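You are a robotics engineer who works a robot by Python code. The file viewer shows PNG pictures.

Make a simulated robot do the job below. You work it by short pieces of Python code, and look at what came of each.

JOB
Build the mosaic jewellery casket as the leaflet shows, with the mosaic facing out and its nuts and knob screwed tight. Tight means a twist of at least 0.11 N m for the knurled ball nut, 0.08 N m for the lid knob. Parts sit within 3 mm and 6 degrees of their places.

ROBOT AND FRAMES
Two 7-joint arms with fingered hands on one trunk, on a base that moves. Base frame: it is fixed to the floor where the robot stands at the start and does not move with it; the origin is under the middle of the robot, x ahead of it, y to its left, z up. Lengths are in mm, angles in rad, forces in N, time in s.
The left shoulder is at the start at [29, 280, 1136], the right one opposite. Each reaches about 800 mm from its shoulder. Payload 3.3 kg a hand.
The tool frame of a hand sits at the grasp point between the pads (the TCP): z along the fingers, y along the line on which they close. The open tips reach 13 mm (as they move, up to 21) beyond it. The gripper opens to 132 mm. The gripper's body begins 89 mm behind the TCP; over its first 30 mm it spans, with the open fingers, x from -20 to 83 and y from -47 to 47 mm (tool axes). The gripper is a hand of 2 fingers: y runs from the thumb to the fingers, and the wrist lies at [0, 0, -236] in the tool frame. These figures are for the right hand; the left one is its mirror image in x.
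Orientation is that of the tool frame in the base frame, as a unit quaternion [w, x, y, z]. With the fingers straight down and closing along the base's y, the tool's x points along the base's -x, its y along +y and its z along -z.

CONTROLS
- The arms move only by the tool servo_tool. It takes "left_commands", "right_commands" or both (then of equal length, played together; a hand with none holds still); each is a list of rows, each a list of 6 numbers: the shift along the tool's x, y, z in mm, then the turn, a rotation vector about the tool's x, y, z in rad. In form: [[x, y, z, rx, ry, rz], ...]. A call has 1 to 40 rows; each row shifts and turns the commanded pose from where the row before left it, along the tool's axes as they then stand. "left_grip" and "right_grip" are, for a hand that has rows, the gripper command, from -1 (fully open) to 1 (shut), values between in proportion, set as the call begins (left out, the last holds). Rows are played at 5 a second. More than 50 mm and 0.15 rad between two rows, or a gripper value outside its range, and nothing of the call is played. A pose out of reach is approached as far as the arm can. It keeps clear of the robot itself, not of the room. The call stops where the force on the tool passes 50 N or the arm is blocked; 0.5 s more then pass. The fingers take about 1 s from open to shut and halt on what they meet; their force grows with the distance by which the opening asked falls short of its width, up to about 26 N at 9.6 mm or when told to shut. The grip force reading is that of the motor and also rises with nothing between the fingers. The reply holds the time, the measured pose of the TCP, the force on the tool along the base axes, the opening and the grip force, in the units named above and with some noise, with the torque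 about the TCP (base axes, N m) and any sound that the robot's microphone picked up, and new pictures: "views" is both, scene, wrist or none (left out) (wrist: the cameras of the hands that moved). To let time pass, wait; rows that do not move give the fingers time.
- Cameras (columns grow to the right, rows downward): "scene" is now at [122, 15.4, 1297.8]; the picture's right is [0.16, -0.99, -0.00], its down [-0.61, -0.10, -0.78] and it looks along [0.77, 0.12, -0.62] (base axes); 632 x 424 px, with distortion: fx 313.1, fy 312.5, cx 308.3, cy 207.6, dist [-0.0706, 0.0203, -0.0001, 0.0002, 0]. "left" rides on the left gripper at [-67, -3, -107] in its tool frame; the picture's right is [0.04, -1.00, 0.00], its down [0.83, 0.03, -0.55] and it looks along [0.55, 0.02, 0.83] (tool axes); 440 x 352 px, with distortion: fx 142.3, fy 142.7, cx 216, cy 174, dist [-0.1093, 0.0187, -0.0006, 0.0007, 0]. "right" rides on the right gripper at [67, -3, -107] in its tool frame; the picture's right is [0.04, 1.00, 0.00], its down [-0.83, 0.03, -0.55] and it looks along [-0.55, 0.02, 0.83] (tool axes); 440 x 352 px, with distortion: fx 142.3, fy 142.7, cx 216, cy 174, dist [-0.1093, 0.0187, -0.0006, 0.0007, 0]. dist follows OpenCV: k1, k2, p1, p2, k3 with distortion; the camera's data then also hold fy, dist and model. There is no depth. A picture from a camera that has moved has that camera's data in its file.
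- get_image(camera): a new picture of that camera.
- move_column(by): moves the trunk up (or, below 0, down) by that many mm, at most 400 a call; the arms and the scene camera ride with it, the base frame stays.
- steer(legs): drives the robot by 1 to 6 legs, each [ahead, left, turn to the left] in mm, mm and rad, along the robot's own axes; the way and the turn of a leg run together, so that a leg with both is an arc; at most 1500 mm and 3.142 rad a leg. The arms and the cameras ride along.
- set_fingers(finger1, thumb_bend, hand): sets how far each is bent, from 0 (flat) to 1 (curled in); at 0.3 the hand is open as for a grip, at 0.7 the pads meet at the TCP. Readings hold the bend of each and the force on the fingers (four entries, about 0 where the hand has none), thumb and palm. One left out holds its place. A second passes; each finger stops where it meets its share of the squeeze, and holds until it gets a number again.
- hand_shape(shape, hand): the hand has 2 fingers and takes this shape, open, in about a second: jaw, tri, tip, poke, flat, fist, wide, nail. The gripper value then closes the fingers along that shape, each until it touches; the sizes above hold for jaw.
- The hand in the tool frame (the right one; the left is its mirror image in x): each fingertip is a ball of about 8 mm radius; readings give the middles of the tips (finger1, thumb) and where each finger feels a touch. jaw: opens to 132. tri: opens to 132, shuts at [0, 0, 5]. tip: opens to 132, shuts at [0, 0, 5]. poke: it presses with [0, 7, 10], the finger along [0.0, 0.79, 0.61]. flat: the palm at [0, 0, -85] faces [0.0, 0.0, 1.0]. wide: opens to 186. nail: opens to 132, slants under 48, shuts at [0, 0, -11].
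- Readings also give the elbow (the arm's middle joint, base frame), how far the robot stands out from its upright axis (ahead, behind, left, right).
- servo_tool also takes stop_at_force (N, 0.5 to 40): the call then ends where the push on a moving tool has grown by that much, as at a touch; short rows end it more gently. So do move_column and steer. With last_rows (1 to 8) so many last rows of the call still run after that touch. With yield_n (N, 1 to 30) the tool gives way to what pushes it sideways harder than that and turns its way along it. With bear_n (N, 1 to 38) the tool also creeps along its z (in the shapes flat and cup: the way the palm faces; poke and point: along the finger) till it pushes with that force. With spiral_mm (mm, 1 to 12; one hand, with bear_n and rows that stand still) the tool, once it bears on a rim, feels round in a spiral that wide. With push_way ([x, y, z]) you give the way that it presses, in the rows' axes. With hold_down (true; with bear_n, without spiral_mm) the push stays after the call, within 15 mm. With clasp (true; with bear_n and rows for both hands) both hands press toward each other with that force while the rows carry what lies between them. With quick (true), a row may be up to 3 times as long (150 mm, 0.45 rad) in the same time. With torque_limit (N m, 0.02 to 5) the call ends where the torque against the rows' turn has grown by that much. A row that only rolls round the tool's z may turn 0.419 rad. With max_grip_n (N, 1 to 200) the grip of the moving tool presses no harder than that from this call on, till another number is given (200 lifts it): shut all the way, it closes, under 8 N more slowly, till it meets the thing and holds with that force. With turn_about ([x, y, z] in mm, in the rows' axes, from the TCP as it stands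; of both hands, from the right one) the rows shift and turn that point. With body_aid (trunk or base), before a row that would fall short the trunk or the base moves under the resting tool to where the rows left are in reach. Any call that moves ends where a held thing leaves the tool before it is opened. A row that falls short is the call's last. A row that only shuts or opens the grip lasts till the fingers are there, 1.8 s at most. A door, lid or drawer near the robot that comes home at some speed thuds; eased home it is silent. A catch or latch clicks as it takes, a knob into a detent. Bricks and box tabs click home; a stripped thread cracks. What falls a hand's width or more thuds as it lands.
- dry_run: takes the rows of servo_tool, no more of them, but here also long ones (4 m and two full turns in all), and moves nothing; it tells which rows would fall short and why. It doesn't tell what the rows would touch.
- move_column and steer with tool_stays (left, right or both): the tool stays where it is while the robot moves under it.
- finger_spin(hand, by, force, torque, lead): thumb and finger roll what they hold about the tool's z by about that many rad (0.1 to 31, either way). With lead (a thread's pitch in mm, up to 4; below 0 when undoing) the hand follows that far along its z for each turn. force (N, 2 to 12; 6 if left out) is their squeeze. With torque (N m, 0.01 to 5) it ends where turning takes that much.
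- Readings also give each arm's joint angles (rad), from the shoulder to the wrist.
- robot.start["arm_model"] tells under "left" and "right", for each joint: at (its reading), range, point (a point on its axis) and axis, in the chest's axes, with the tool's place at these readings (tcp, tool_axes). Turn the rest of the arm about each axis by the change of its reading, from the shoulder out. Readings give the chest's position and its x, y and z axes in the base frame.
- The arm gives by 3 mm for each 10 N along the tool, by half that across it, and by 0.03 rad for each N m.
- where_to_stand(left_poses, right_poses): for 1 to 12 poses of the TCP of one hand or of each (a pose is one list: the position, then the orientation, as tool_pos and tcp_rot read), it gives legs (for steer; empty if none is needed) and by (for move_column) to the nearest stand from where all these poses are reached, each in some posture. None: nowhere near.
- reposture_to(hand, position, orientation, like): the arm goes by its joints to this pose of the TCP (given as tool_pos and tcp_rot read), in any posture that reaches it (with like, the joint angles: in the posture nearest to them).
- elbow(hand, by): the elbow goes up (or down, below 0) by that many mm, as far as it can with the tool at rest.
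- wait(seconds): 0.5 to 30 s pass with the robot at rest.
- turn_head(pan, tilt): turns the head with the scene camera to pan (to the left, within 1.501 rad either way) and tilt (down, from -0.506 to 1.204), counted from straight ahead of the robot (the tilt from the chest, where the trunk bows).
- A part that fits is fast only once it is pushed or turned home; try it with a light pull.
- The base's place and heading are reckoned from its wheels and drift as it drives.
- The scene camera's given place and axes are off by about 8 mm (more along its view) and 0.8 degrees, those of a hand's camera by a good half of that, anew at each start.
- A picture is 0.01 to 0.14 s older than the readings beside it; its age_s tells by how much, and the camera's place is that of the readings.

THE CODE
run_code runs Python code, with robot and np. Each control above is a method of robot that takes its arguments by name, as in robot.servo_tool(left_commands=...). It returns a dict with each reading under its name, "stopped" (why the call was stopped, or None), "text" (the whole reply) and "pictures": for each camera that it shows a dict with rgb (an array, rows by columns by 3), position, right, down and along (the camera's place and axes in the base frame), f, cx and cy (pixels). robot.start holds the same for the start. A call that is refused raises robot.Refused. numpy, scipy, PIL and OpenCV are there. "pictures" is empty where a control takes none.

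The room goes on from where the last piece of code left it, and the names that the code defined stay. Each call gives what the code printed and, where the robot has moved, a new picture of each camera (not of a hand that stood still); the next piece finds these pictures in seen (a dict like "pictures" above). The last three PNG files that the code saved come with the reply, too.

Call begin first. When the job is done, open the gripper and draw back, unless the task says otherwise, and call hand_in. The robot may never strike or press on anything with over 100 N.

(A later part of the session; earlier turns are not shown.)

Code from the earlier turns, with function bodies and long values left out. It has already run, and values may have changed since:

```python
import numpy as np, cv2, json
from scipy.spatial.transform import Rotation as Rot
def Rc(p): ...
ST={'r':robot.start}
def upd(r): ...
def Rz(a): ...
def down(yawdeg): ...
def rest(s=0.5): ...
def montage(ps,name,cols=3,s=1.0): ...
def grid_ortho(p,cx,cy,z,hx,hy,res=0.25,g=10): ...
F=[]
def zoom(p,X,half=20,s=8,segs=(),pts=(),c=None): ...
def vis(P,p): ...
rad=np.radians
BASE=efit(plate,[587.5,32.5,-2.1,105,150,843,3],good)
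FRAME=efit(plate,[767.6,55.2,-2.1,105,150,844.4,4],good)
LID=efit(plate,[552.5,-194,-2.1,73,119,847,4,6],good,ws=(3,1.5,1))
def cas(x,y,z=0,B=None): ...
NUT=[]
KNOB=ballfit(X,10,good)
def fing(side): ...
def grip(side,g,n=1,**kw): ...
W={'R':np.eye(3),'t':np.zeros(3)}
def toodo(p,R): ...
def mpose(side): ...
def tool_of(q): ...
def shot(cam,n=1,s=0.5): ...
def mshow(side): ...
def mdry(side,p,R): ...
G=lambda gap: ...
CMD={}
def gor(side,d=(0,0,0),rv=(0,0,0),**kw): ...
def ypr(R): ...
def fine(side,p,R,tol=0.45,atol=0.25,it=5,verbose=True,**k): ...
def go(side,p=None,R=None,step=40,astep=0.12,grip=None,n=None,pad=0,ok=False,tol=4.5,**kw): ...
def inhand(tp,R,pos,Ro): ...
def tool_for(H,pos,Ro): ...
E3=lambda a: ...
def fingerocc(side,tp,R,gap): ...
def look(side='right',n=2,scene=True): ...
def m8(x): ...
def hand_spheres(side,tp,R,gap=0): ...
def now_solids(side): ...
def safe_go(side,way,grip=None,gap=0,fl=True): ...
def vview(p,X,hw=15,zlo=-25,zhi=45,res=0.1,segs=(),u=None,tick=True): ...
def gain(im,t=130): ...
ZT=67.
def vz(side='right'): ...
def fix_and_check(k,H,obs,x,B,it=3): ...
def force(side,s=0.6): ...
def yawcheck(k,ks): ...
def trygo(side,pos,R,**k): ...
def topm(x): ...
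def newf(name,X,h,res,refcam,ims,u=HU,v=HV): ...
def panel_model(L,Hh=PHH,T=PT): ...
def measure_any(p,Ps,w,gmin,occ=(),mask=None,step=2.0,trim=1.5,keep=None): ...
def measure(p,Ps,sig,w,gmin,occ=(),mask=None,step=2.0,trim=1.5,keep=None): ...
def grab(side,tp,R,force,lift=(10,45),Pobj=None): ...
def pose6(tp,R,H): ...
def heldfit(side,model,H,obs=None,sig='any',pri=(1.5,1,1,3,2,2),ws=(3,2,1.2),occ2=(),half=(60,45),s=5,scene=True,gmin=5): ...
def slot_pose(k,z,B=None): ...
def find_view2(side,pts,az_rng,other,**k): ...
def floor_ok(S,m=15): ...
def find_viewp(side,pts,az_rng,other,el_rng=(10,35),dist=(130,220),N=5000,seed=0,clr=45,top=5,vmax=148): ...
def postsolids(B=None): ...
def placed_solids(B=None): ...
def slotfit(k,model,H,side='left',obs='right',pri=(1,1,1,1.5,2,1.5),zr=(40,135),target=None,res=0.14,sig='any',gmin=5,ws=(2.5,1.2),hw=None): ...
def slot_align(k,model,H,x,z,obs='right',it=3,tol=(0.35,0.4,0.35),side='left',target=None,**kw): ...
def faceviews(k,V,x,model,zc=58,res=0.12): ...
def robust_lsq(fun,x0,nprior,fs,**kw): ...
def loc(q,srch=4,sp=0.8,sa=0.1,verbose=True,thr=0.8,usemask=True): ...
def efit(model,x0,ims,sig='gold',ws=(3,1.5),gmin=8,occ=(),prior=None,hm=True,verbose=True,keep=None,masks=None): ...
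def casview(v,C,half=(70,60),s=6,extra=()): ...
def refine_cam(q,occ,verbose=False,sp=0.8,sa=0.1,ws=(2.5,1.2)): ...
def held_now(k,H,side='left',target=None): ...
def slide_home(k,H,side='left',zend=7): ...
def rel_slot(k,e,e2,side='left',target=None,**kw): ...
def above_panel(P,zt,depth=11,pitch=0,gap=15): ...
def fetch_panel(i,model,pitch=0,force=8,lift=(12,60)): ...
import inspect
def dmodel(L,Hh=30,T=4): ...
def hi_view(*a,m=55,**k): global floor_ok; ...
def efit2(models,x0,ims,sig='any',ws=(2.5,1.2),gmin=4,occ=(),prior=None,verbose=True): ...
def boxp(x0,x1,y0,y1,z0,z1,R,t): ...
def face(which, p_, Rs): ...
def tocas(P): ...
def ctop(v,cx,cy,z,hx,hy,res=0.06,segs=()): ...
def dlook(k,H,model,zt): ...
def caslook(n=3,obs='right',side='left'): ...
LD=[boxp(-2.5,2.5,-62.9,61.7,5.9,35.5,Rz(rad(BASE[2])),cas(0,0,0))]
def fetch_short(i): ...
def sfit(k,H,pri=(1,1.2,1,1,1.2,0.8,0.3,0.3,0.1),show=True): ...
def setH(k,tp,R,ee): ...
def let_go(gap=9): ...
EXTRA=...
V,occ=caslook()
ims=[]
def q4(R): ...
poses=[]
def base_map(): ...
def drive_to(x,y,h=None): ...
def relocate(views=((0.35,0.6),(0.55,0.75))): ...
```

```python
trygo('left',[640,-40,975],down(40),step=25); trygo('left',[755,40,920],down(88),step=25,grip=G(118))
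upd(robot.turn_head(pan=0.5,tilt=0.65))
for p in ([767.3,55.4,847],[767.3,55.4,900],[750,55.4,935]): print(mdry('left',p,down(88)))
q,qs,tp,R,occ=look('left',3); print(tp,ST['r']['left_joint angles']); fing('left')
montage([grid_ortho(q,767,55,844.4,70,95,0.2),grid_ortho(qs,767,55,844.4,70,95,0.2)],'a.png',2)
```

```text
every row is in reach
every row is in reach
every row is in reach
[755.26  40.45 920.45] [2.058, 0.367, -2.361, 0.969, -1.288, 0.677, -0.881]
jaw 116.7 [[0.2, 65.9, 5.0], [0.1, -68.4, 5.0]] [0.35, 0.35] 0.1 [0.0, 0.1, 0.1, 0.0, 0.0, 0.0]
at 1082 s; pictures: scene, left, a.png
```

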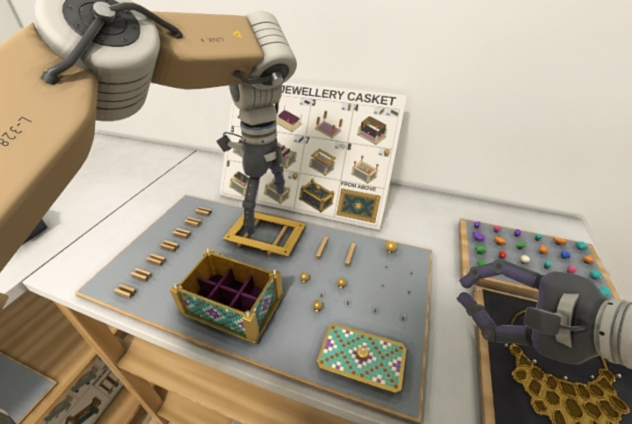

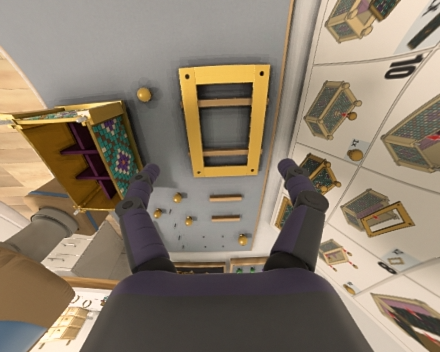

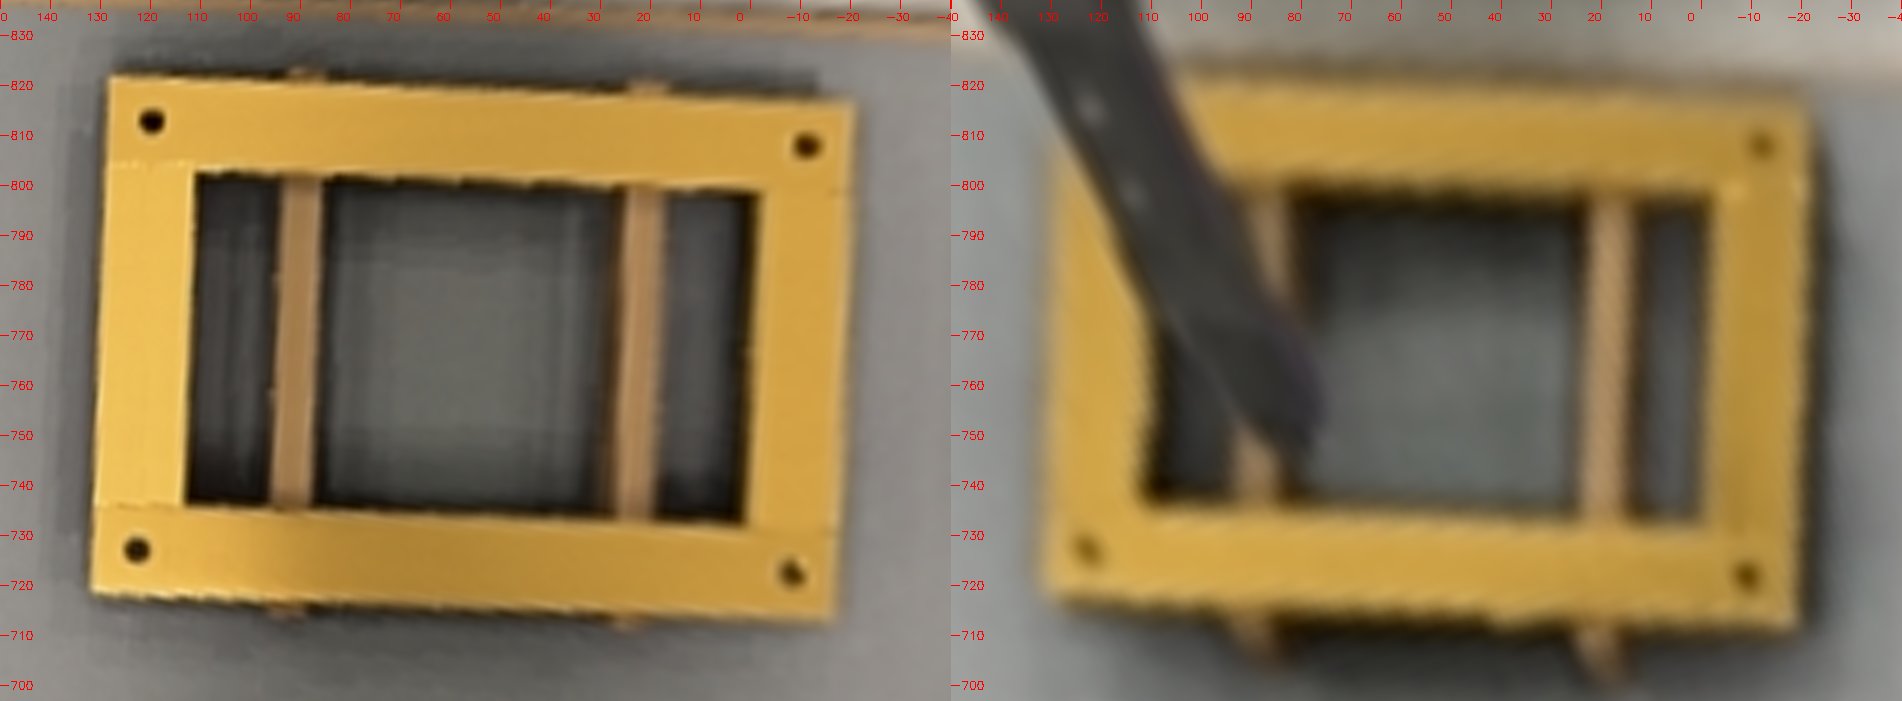

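```python
def frame_model(x,T=3.5):
    R=E3(x[3:6]); t=np.array(x[:3],float)     # origin: middle of the top face
    return [boxp(-51.7,51.7,-74.8,74.8,-T,0,R,t)]
def frame_rails(x,T=3.5):
    R=E3(x[3:6]); t=np.array(x[:3],float)
    return [boxp(33.3,51.7,-74.8,74.8,-T,0,R,t),boxp(-51.7,-33.3,-74.8,74.8,-T,0,R,t),boxp(-51.7,51.7,56.2,74.8,-T,0,R,t),boxp(-51.7,51.7,-74.8,-56.2,-T,0,R,t)]
xf=efit(lambda y:[boxp(-y[4]/2,y[4]/2,-y[5]/2,y[5]/2,-y[6],0,Rz(rad(y[3])),y[:3])],[767.26,55.37,844.4,-2.04,103.4,149.6,3.5],[q,qs],'gold',hm=False,occ=occ,ws=(2.5,1.2),prior=[1,1,1,1,1,1,1])
Rk=down(90+xf[3]); tpk=np.array([xf[0]+1.0,xf[1],846.2])
trygo('left',tpk+[0,0,25],Rk,step=12,grip=G(114))
q=fine('left',tpk+[0,0,17],Rk,tol=0.5,atol=0.3); fing('left')
occ=fingerocc('left',*tool_of(q),114)
montage([gain(zoom(q,[767,55,844],(110,70),5,vis(frame_model(np.r_[xf[:3],0,0,xf[3]])[0],q)))],'a.png',1)
```

```text
fit [767.51  55.52 844.08  -2.09 103.91 149.51   1.79] sd [0.08 0.13 0.31 0.08 0.23 0.3  0.49] n 264 med 0.07
fine left err [ 0.57 -0.49  1.22] [ 0.3  -0.01 -0.19] it 4
jaw 113.1 [[0.5, 65.0, 5.3], [-0.3, -66.0, 6.0]] [0.36, 0.36] 0.1 [0.1, 0.0, 0.0, 0.0, 0.0, 0.0]
at 1089 s; pictures: scene, left, a.png
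```

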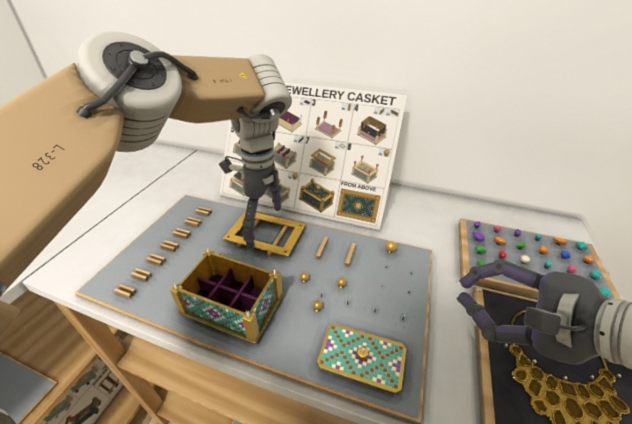

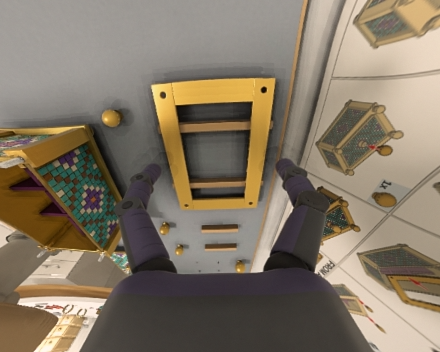

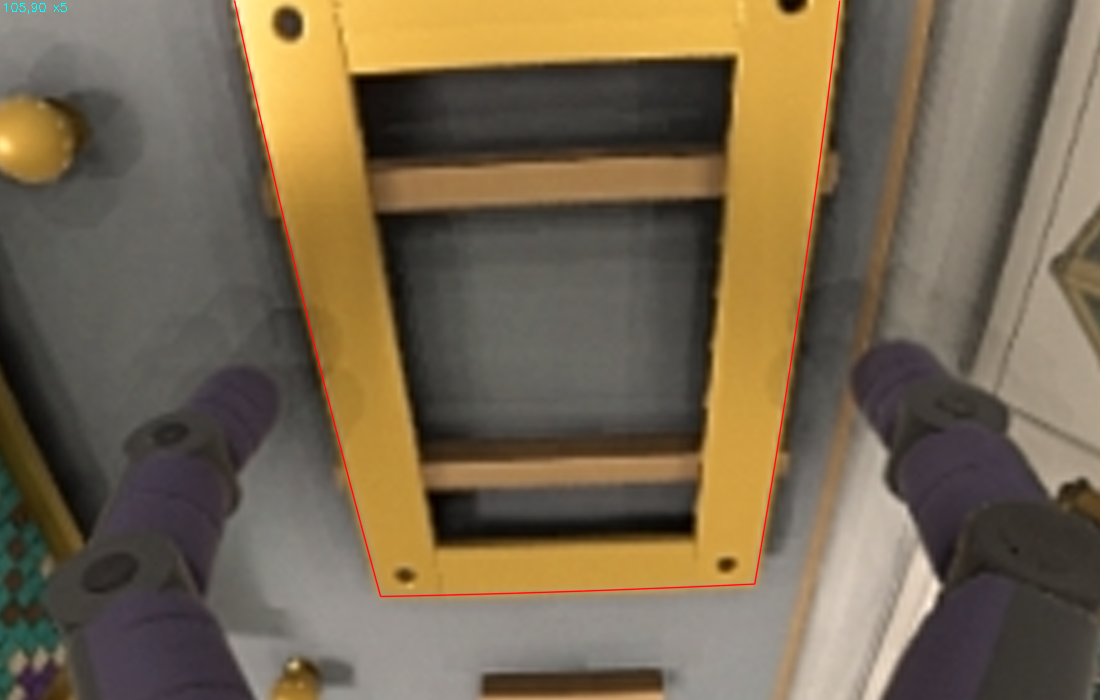

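```python
tpk=np.array([767.0,xf[1],846.3])
go('left',tpk+[0,0,12],Rk,step=4)
go('left',tpk+[0,0,2],Rk,step=2.5,stop_at_force=3)
q=fine('left',tpk,Rk,tol=0.5,atol=0.3,it=4); fing('left'); print(force('left'))
qs=loc(shot('scene',3,0))
t0,R0=tool_of(q); print(t0)
M=frame_model(np.r_[xf[:3],0,0,xf[3]])[0]
montage([gain(zoom(q,[767,55,844],(95,45),5,vis(M,q))),gain(zoom(qs,[767,55,844],(50,28),8,vis(M,qs)))],'a.png',2)
```

```text
fine left err [0.2  0.02 0.45] [-0.06  0.01  0.24] it 1
jaw 113.1 [[0.5, 65.0, 5.3], [-0.3, -66.0, 6.0]] [0.36, 0.36] 0.2 [0.1, 0.0, 0.0, 0.1, 0.0, 0.0]
[-0.1 -0.2 -0.2]
loc scene 16 d [0.81 0.24 0.85] [-0.01  0.06 -0.03] med 0.08
[767.2   55.54 846.75]
at 1094 s; pictures: scene, left, a.png
```

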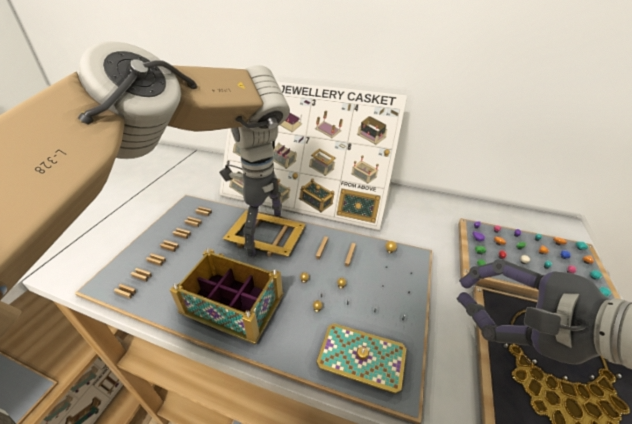

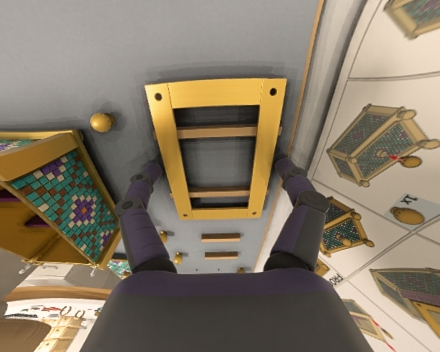

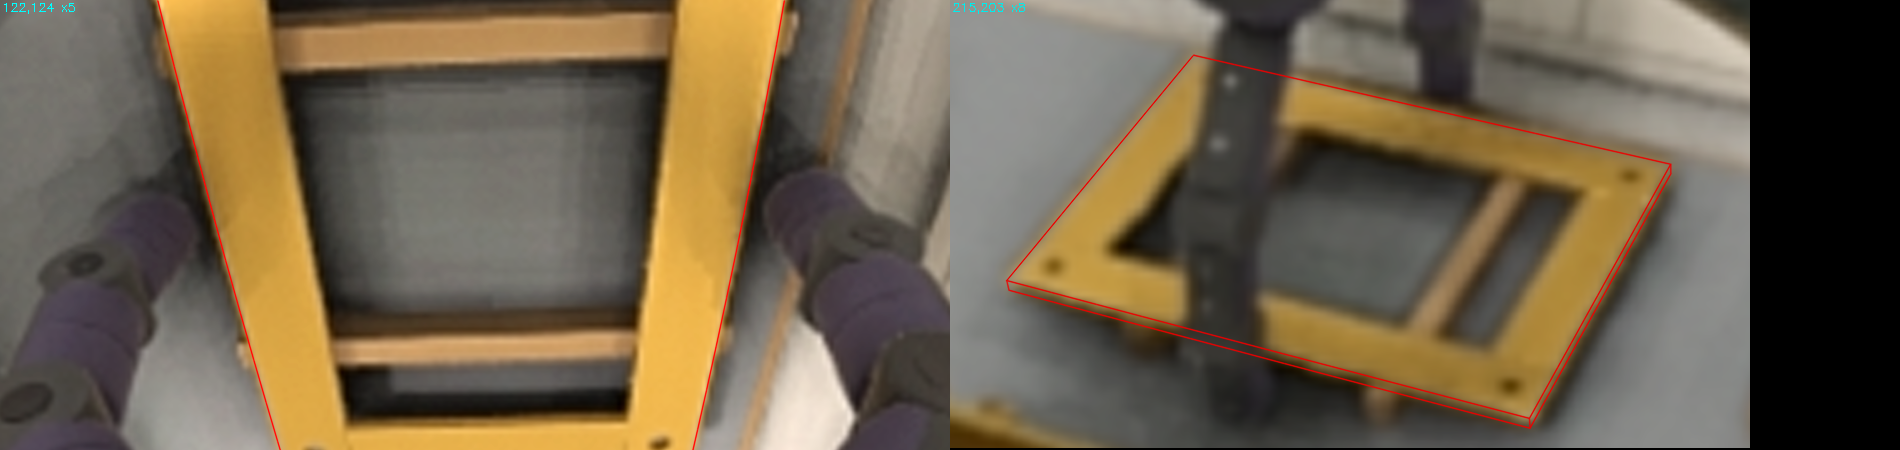

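```python
gor('left',[0,0,-0.9]); print(force('left'))
t0,R0=vz('left'); print(t0)
grip('left',G(104),max_grip_n=7); rest(); grip('left',1,max_grip_n=7); rest(); mshow('left'); fing('left')
grip('left',1,max_grip_n=10); rest(); fing('left')
for f in F:
    if f['name'].startswith('fh'): f['on']=False
H=inhand(t0,R0,[xf[0],xf[1],844.2],Rz(rad(xf[3]))); print(H)
gor('left',[0,0,8],step=1.5,stop_at_force=6); rest(); mshow('left'); fing('left')
x,tp,R,V=heldfit('left',frame_model,H,sig='gold',pri=(1.5,1.5,2,3,3,2),half=(90,75),s=3)
```

```text
[0.3 0.3 1. ]
[766.36  55.73 845.51]
t=1098.9 left p=[766.38  54.33 845.8 ] ypr=[87.95 -0.08 -0.08] F=[-1.0, 0.1, 1.0] M=[-0.03, -0.02, 0.0] gap=98.9 gf=6.9 stop=None
jaw 98.9 [[-0.2, 57.4, 4.9], [-0.5, -58.8, 5.0]] [0.4, 0.4] 6.9 [6.7, 0.1, 0.1, 0.0, 6.4, 0.1]
jaw 98.0 [[-0.2, 57.4, 4.9], [-0.5, -58.8, 5.0]] [0.41, 0.4] 9.6 [8.9, 0.1, 0.0, 0.0, 9.0, 0.0]
(array([ 0.17, -1.16,  1.31]), array([[ 0., -1.,  0.],
       [-1., -0., -0.],
       [ 0., -0., -1.]]))
t=1102.0 left p=[765.68  55.63 853.5 ] ypr=[87.95 -0.08 -0.08] F=[0.0, -1.3, -1.2] M=[0.02, 0.0, 0.02] gap=98.3 gf=10.4 stop=None
jaw 98.3 [[0.1, 56.5, 5.9], [-0.5, -58.8, 5.0]] [0.41, 0.4] 10.4 [9.1, 0.0, 0.1, 0.0, 9.1, 0.0]
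fit [ 0.07 -0.05 -0.73 -0.51  0.58 -0.  ] sd [0.12 0.05 0.1  0.11 0.29 0.05] n 293 med 0.08
pred [768.02  53.76 851.77   0.1    0.02  -2.09] 
 fit [768.09  53.71 851.04  -0.41   0.61  -2.1 ]
at 1103 s; pictures: scene, left, a.png
```

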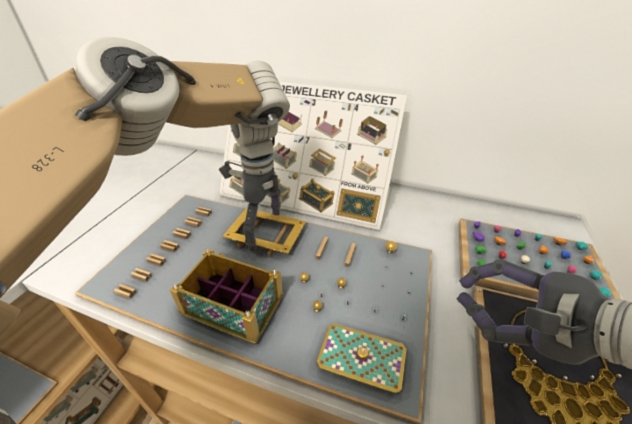

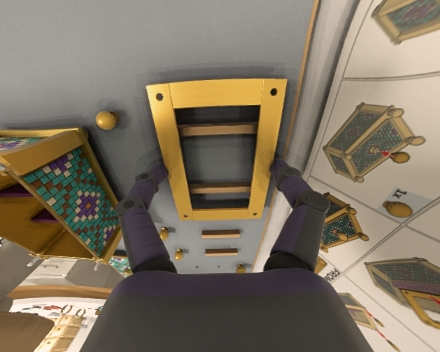

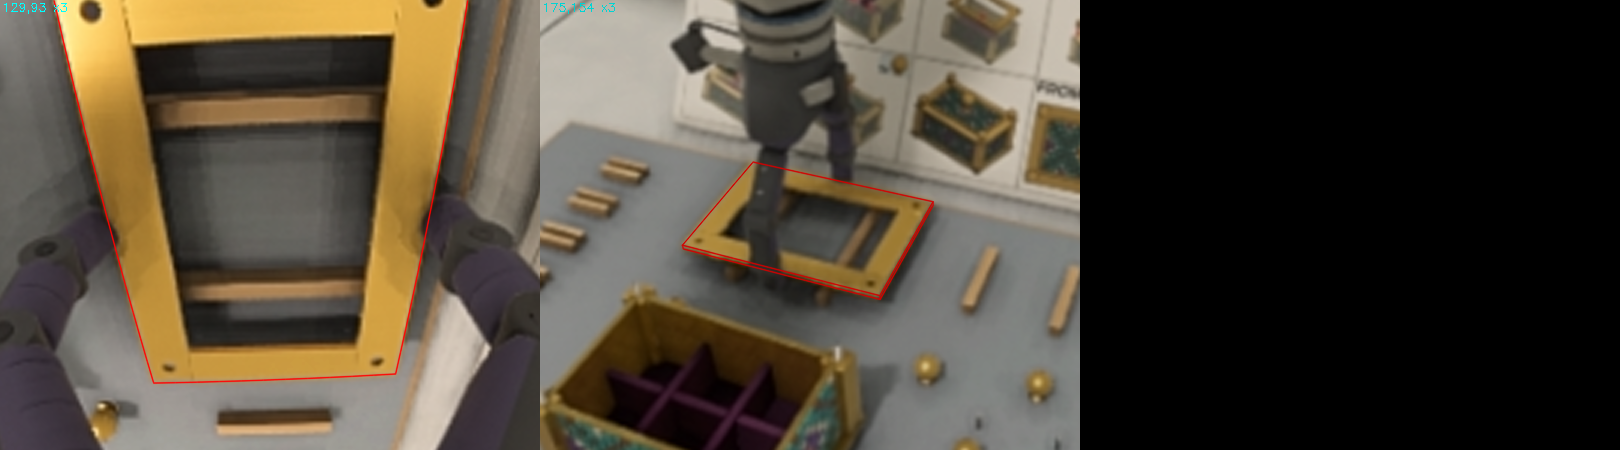

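```python
H=inhand(tp,R,x[:3],E3(x[3:]))
trygo('left',[766,54,895],CMD['left'][1],step=6)
trygo('left',[745,52,945],CMD['left'][1],step=8)
tpT,RT=tool_for(H,*slot_pose('D',ZT+3.5+25)); print(tpT,ypr(RT))
trygo('left',tpT+[0,0,4],RT,step=12); mshow('left'); fing('left')
upd(robot.turn_head(pan=0.7,tilt=0.8))
oth=now_solids('left'); oth=np.r_[oth,hand_spheres('left',CMD['left'][0]-[0,0,42],CMD['left'][1],100)]
pts=[cas(a,b,z) for a in(-52,52) for b in(-75,) for z in (50,80)]+[cas(43,66,60),cas(-43,66,60)]
C=hi_view('right',pts,(-100,-88),oth,el_rng=(5,22),dist=(150,230),N=9000,clr=60,top=8,m=30)
print(ST['r']['right_joint angles'])
```

```text
[579.82  37.44 941.29] [85.97 -0.49 -0.64]
t=1110.1 left p=[579.5   35.95 944.2 ] ypr=[85.92 -0.27 -0.72] F=[0.2, 0.1, -2.4] M=[0.02, -0.04, 0.01] gap=98.1 gf=10.3 stop=None
jaw 98.1 [[-0.1, 56.2, 5.5], [-0.5, -58.8, 5.0]] [0.41, 0.4] 10.3 [9.6, 0.0, 0.0, 0.1, 9.6, 0.0]
0.6 tp [624.59 -66.15 984.68] z [ 0.58  0.81 -0.07] az,el [-93.4   6.1] D 182 [309.  98.] q [ 1.76 -0.24 -2.39  1.58  0.66 -0.65  0.06]
0.6 tp [641.36 -69.9  954.28] z [ 0.45  0.84 -0.31] az,el [-95.68   6.51] D 183 [288.  90.] q [ 1.73 -0.12 -2.15  1.48  0.2  -0.28  0.66]
0.6 tp [522.06 -67.34 978.16] z [-0.38  0.91 -0.18] az,el [-88.31   8.28] D 187 [154.  73.] q [ 1.56 -0.19 -2.15  0.99  0.55  0.91  0.  ]
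0.59 tp [ 659.47 -132.12  918.26] z [ 0.27  0.5  -0.82] az,el [-93.28  20.1 ] D 224 [337. 100.] q [ 1.89 -0.28 -1.96  1.09 -0.64  0.3   1.22]
0.59 tp [646.79 -61.12 968.91] z [ 0.44  0.87 -0.23] az,el [-88.13   7.04] D 182 [301.  93.] q [ 1.72 -0.15 -2.2   1.42  0.33 -0.24  0.41]
0.59 tp [633.26 -61.03 972.27] z [ 0.57  0.79 -0.22] az,el [-94.38   7.89] D 179 [305. 106.] q [ 1.83 -0.23 -2.27  1.58  0.33 -0.59  0.36]
0.59 tp [517.4  -58.84 985.6 ] z [-0.31  0.94 -0.12] az,el [-98.25   7.45] D 188 [137.  85.] q [ 1.55 -0.14 -2.1   1.14  0.48  0.77  0.21]
0.58 tp [ 669.68 -103.01  937.95] z [ 0.43  0.73 -0.53] az,el [-89.77  10.43] D 213 [323.  98.] q [ 1.86 -0.15 -2.13  1.38 -0.09 -0.08  0.94]
[1.785, 0.642, -1.937, 2.033, -0.267, -0.243, 2.279]
at 1111 s; pictures: scene, left
```

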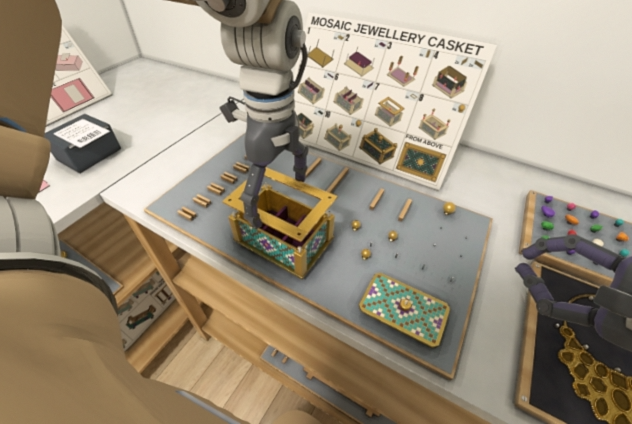

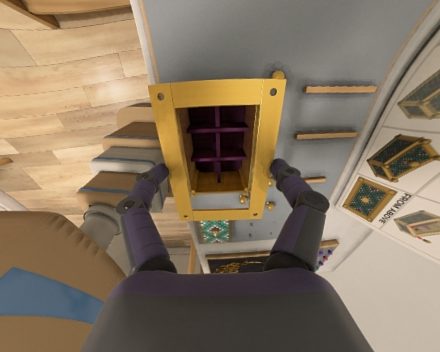

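```python
c=C[7]
way=[(np.array([660,-230,985.]),c[2]),(c[1]+[0,-12,8],c[2])]
print(mdry('right',*way[0]))
safe_go('right',way)
RODS=[(43,66),(43,-66),(-43,66),(-43,-66)]
def holes(x,r=2.5,z=0):
    R=E3(x[3:6]); o=[]
    for a,b in RODS:
        P=[x[:3]+R@[a+r*np.cos(t),b+r*np.sin(t),z] for t in np.linspace(0,2*np.pi,13)]
        o+=[(P[i],P[i+1],(0,255,255)) for i in range(12)]
    return o
def flook(H,pri=(1,1,1,1,1,0.7)):
    q,qs,tp,R,occ=look('left',3); V=[q,qs,loc(shot('right',3,0),usemask=False,verbose=False)]
    M0=frame_rails(pose6(tp,R,H)); E_=[]
    for i in (1,2):
        V[i],e_=refine_cam(V[i],occ+M0+EXTRA+(fingerocc('right',*tool_of(V[i]),ST['r']['right_finger_gap']) if i==2 else [])); E_.append(e_)
    # the left camera is placed by the frame itself: in-hand pose from it, then the frame in the room from the two others
    x0=pose6(tp,R,H); R0=E3(x0[3:]); full=lambda y,x0,R0: np.r_[x0[:3]+R0@y[:3],Rot.from_matrix(R0@E3(y[3:])).as_euler('xyz',degrees=True)]
    y=efit(lambda y:frame_model(full(y,x0,R0)),np.zeros(6),V,'any',hm=False,occ=occ,ws=(2.5,1.2),prior=pri,gmin=6,verbose=False); x=full(y,x0,R0)
    y2=efit(lambda y:frame_model(full(y,x,E3(x[3:]))),np.zeros(6),V[1:],'any',hm=False,occ=occ,ws=(1.5,1.2),prior=[1,1,1,0.3,0.3,0.3],gmin=6,verbose=False); x2=full(y2,x,E3(x[3:]))
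    p_,Rs=slot_pose('D',0); f=lambda x:np.r_[Rs.T@(x[:3]-p_),Rot.from_matrix(Rs.T@E3(x[3:])).as_euler('xyz',degrees=True)]
    print('cam shifts',E_[0][:3],E_[1][:3]); print('pred',f(x0),'\n all',f(x),'\n side cams',f(x2))
    M=frame_model(x)[0]
    montage([gain(zoom(v,x[:3]-[0,0,10],h,s,vis(M,v)+holes(x)+[sg+((0,255,0),) for P in postsolids() for sg in vis(P,v)])) for v,h,s in zip(V,[(80,90),(65,60),(65,60)],[3,5,5])],'a.png',3)
    return x,tp,R,V,f(x)
x,tp,R,V,e=flook(H)
```

```text
every row is in reach
path clearance 119 floor ok True ik err 0.2
cam shifts [-0.19 -0.16 -0.19] [-1.51 -0.44  0.89]
pred [ 0.25  0.36 96.91 -0.22 -0.1   0.12] 
 all [ 0.3   0.39 96.22 -1.75 -0.78  0.09] 
 side cams [ 0.63  1.8  96.31 -1.87 -0.91 -0.07]
at 1118 s; pictures: scene, right, a.png
```

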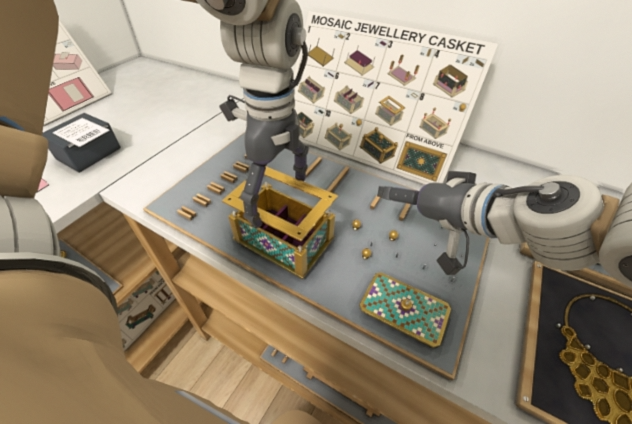

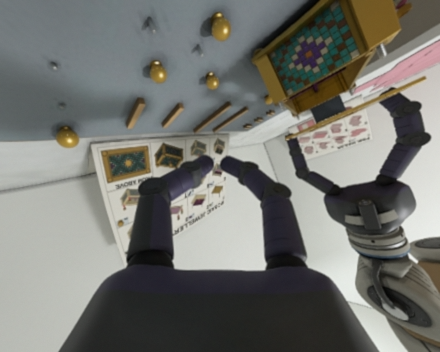

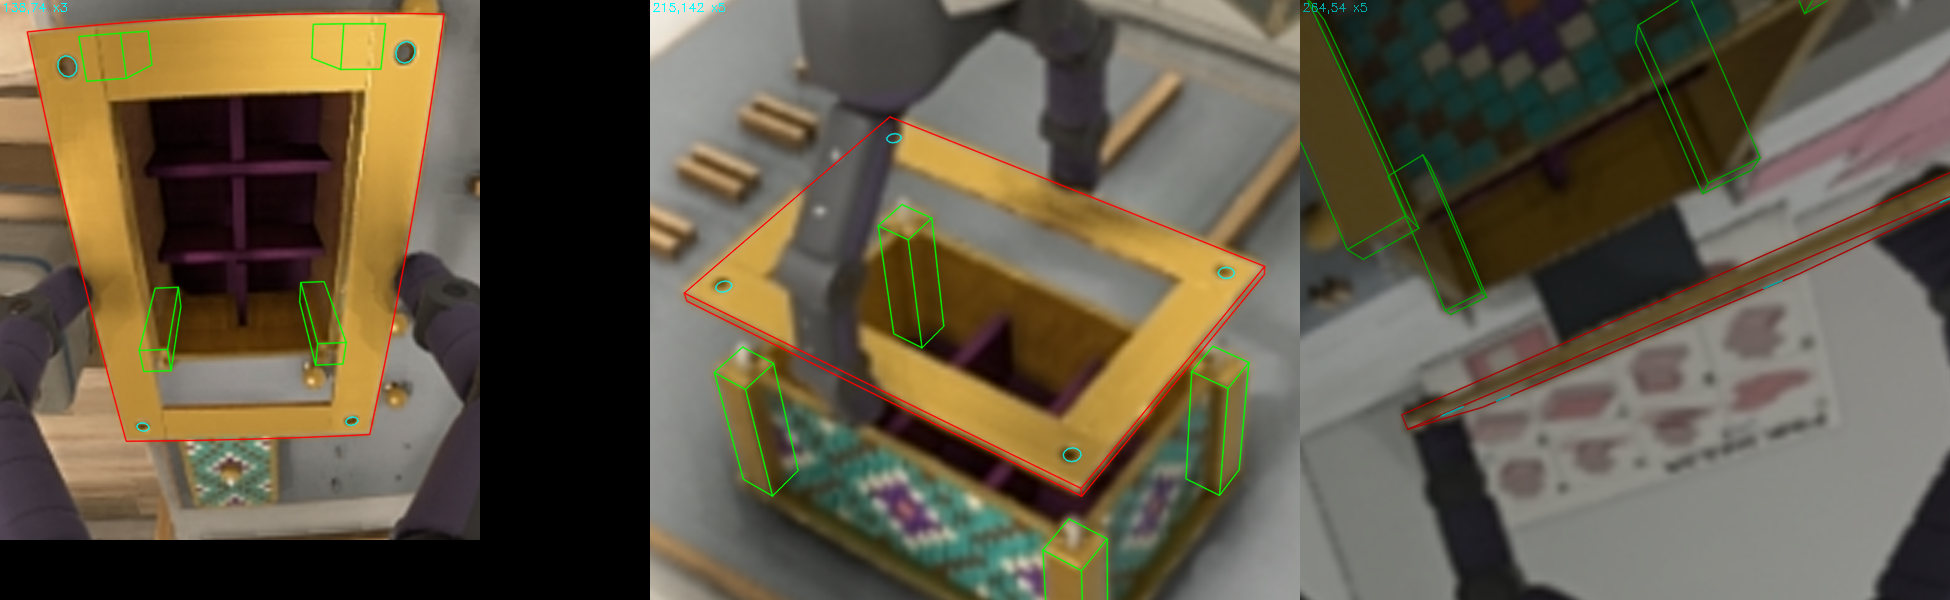

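```python
H=inhand(tp,R,x[:3],E3(x[3:]))
rel_slot('D',e,[0,-0.2,76,0,0,0],step=3,astep=0.01)
x,tp,R,V,e=flook(H)
Rb=slot_pose('D',0)[1]
def fviews(V,x):
    ims=[]
    for a,b in [(-43,-66),(43,-66)]:
        ims.append(gain(vview(V[2],cas(a,b,66),14,-16,16,0.08,holes(x)+holes(x,z=-3)+vis(frame_model(x)[0],V[2])+[(cas(a,b,50),cas(a,b,67),(0,255,0))])))
    for a,b in [(-43,-66),(-43,66),(43,-66)]:
        ims.append(gain(vview(V[1],cas(a,b,66),14,-16,16,0.08,holes(x)+vis(frame_model(x)[0],V[1])+[(cas(a,b,50),cas(a,b,67),(0,255,0))])))
    zt=tocas(x[:3])[2]
    for a,b in RODS: ims.append(ctop(V[0],a,b,zt,12,12,0.07))
    montage(ims,'b.png',5)
fviews(V,x)
```

```text
cam shifts [-0.12 -0.16 -0.28] [-1.59 -0.46  0.89]
pred [ 0.74 -1.3  76.13  0.43 -0.16  0.09] 
 all [ 0.89 -1.3  76.19 -0.15 -0.05  0.13] 
 side cams [ 1.46  0.48 76.14  0.02 -0.08 -0.08]
at 1120 s; pictures: scene, left, a.png, b.png
```

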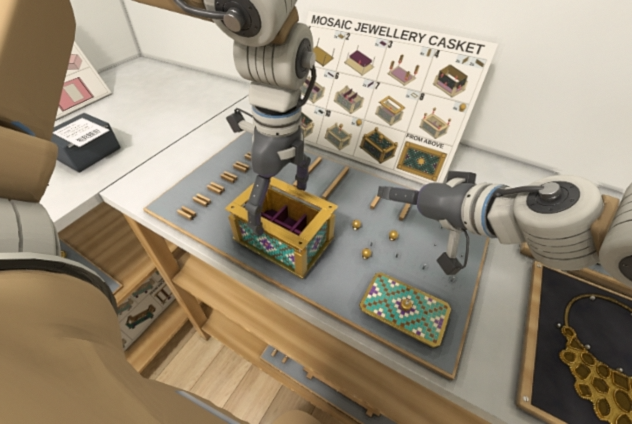

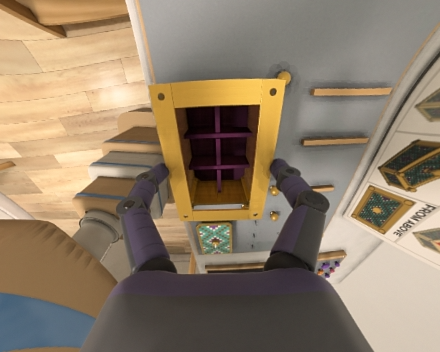

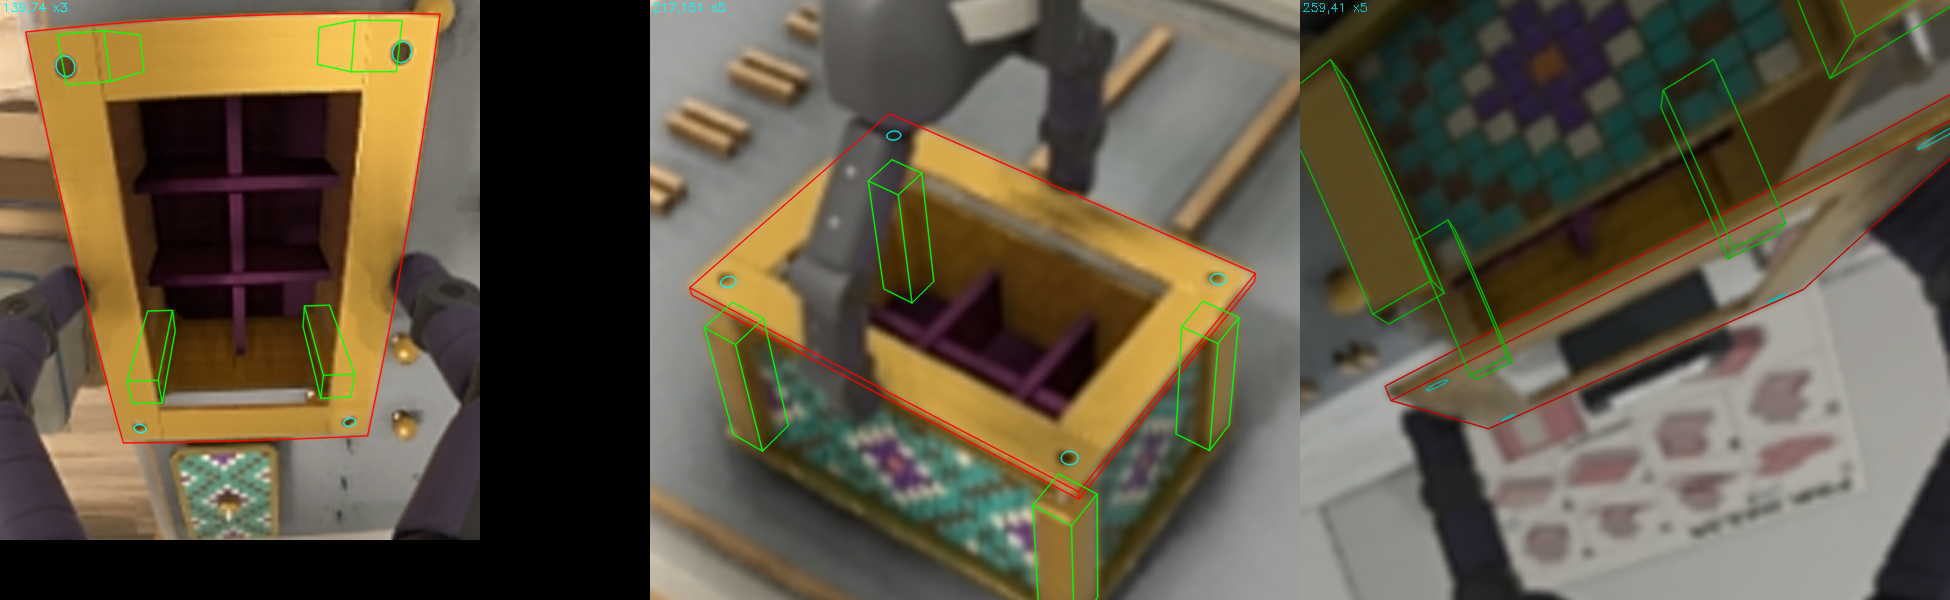

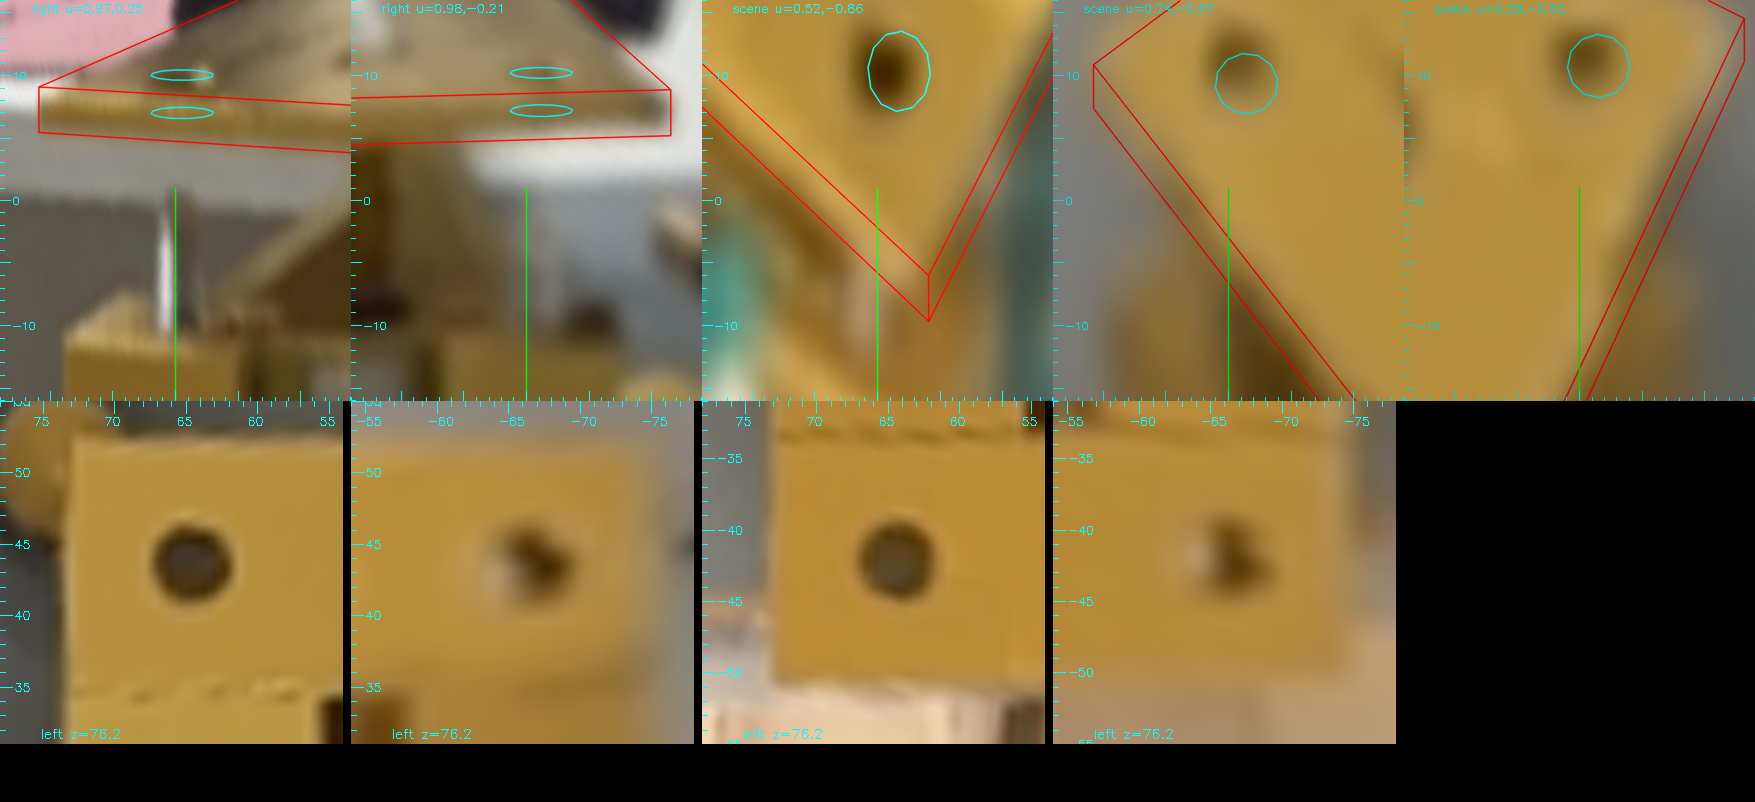

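```python
print(tocas(V[0]['position']))
montage([ctop(V[0],0,0,35.6,40,66,0.1)],'c.png',1)
def divtop(d):
    R=Rz(rad(BASE[2]+d[2])); t=cas(d[0],d[1],0); z=35.6
    return [boxp(-2,3,-60,-25,z-.02,z,R,t),boxp(-2,3,-16,16,z-.02,z,R,t),boxp(-2,3,25,60,z-.02,z,R,t),boxp(-30,30,17.8,22.8,z-.02,z,R,t),boxp(-30,30,-23.1,-18.1,z-.02,z,R,t)]
```

```text
[  0.11  66.6  196.26]
at 1120 s; pictures: c.png
```

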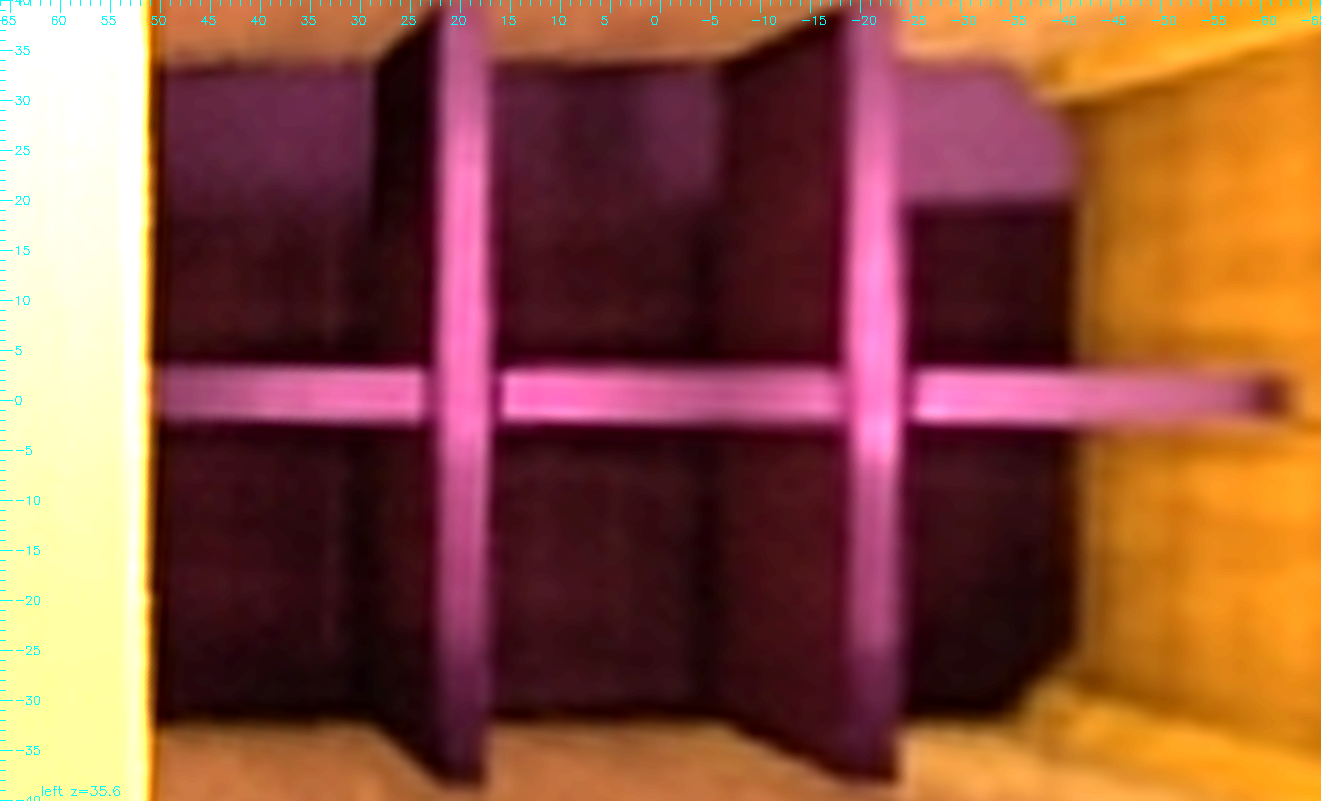

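```python
H=inhand(tp,R,x[:3],E3(x[3:]))
e1=e.copy(); e1[1]=-0.2
rel_slot('D',e1,[0,0,72,0,0,0.05],step=1.5)
x,tp,R,V,e=flook(H); fviews(V,x)
montage([ctop(V[0],0,0,35.6,12,40,0.06)],'c.png',1)
```

```text
cam shifts [-0.11 -0.16 -0.37] [-1.5  -0.49  0.82]
pred [-0.25 -0.44 72.12 -0.21 -0.09  0.19] 
 all [-0.2  -0.45 72.35 -0.06 -0.07  0.24] 
 side cams [ 0.23  1.6  72.53  0.35 -0.22  0.06]
at 1122 s; pictures: scene, left, a.png, b.png, c.png
```

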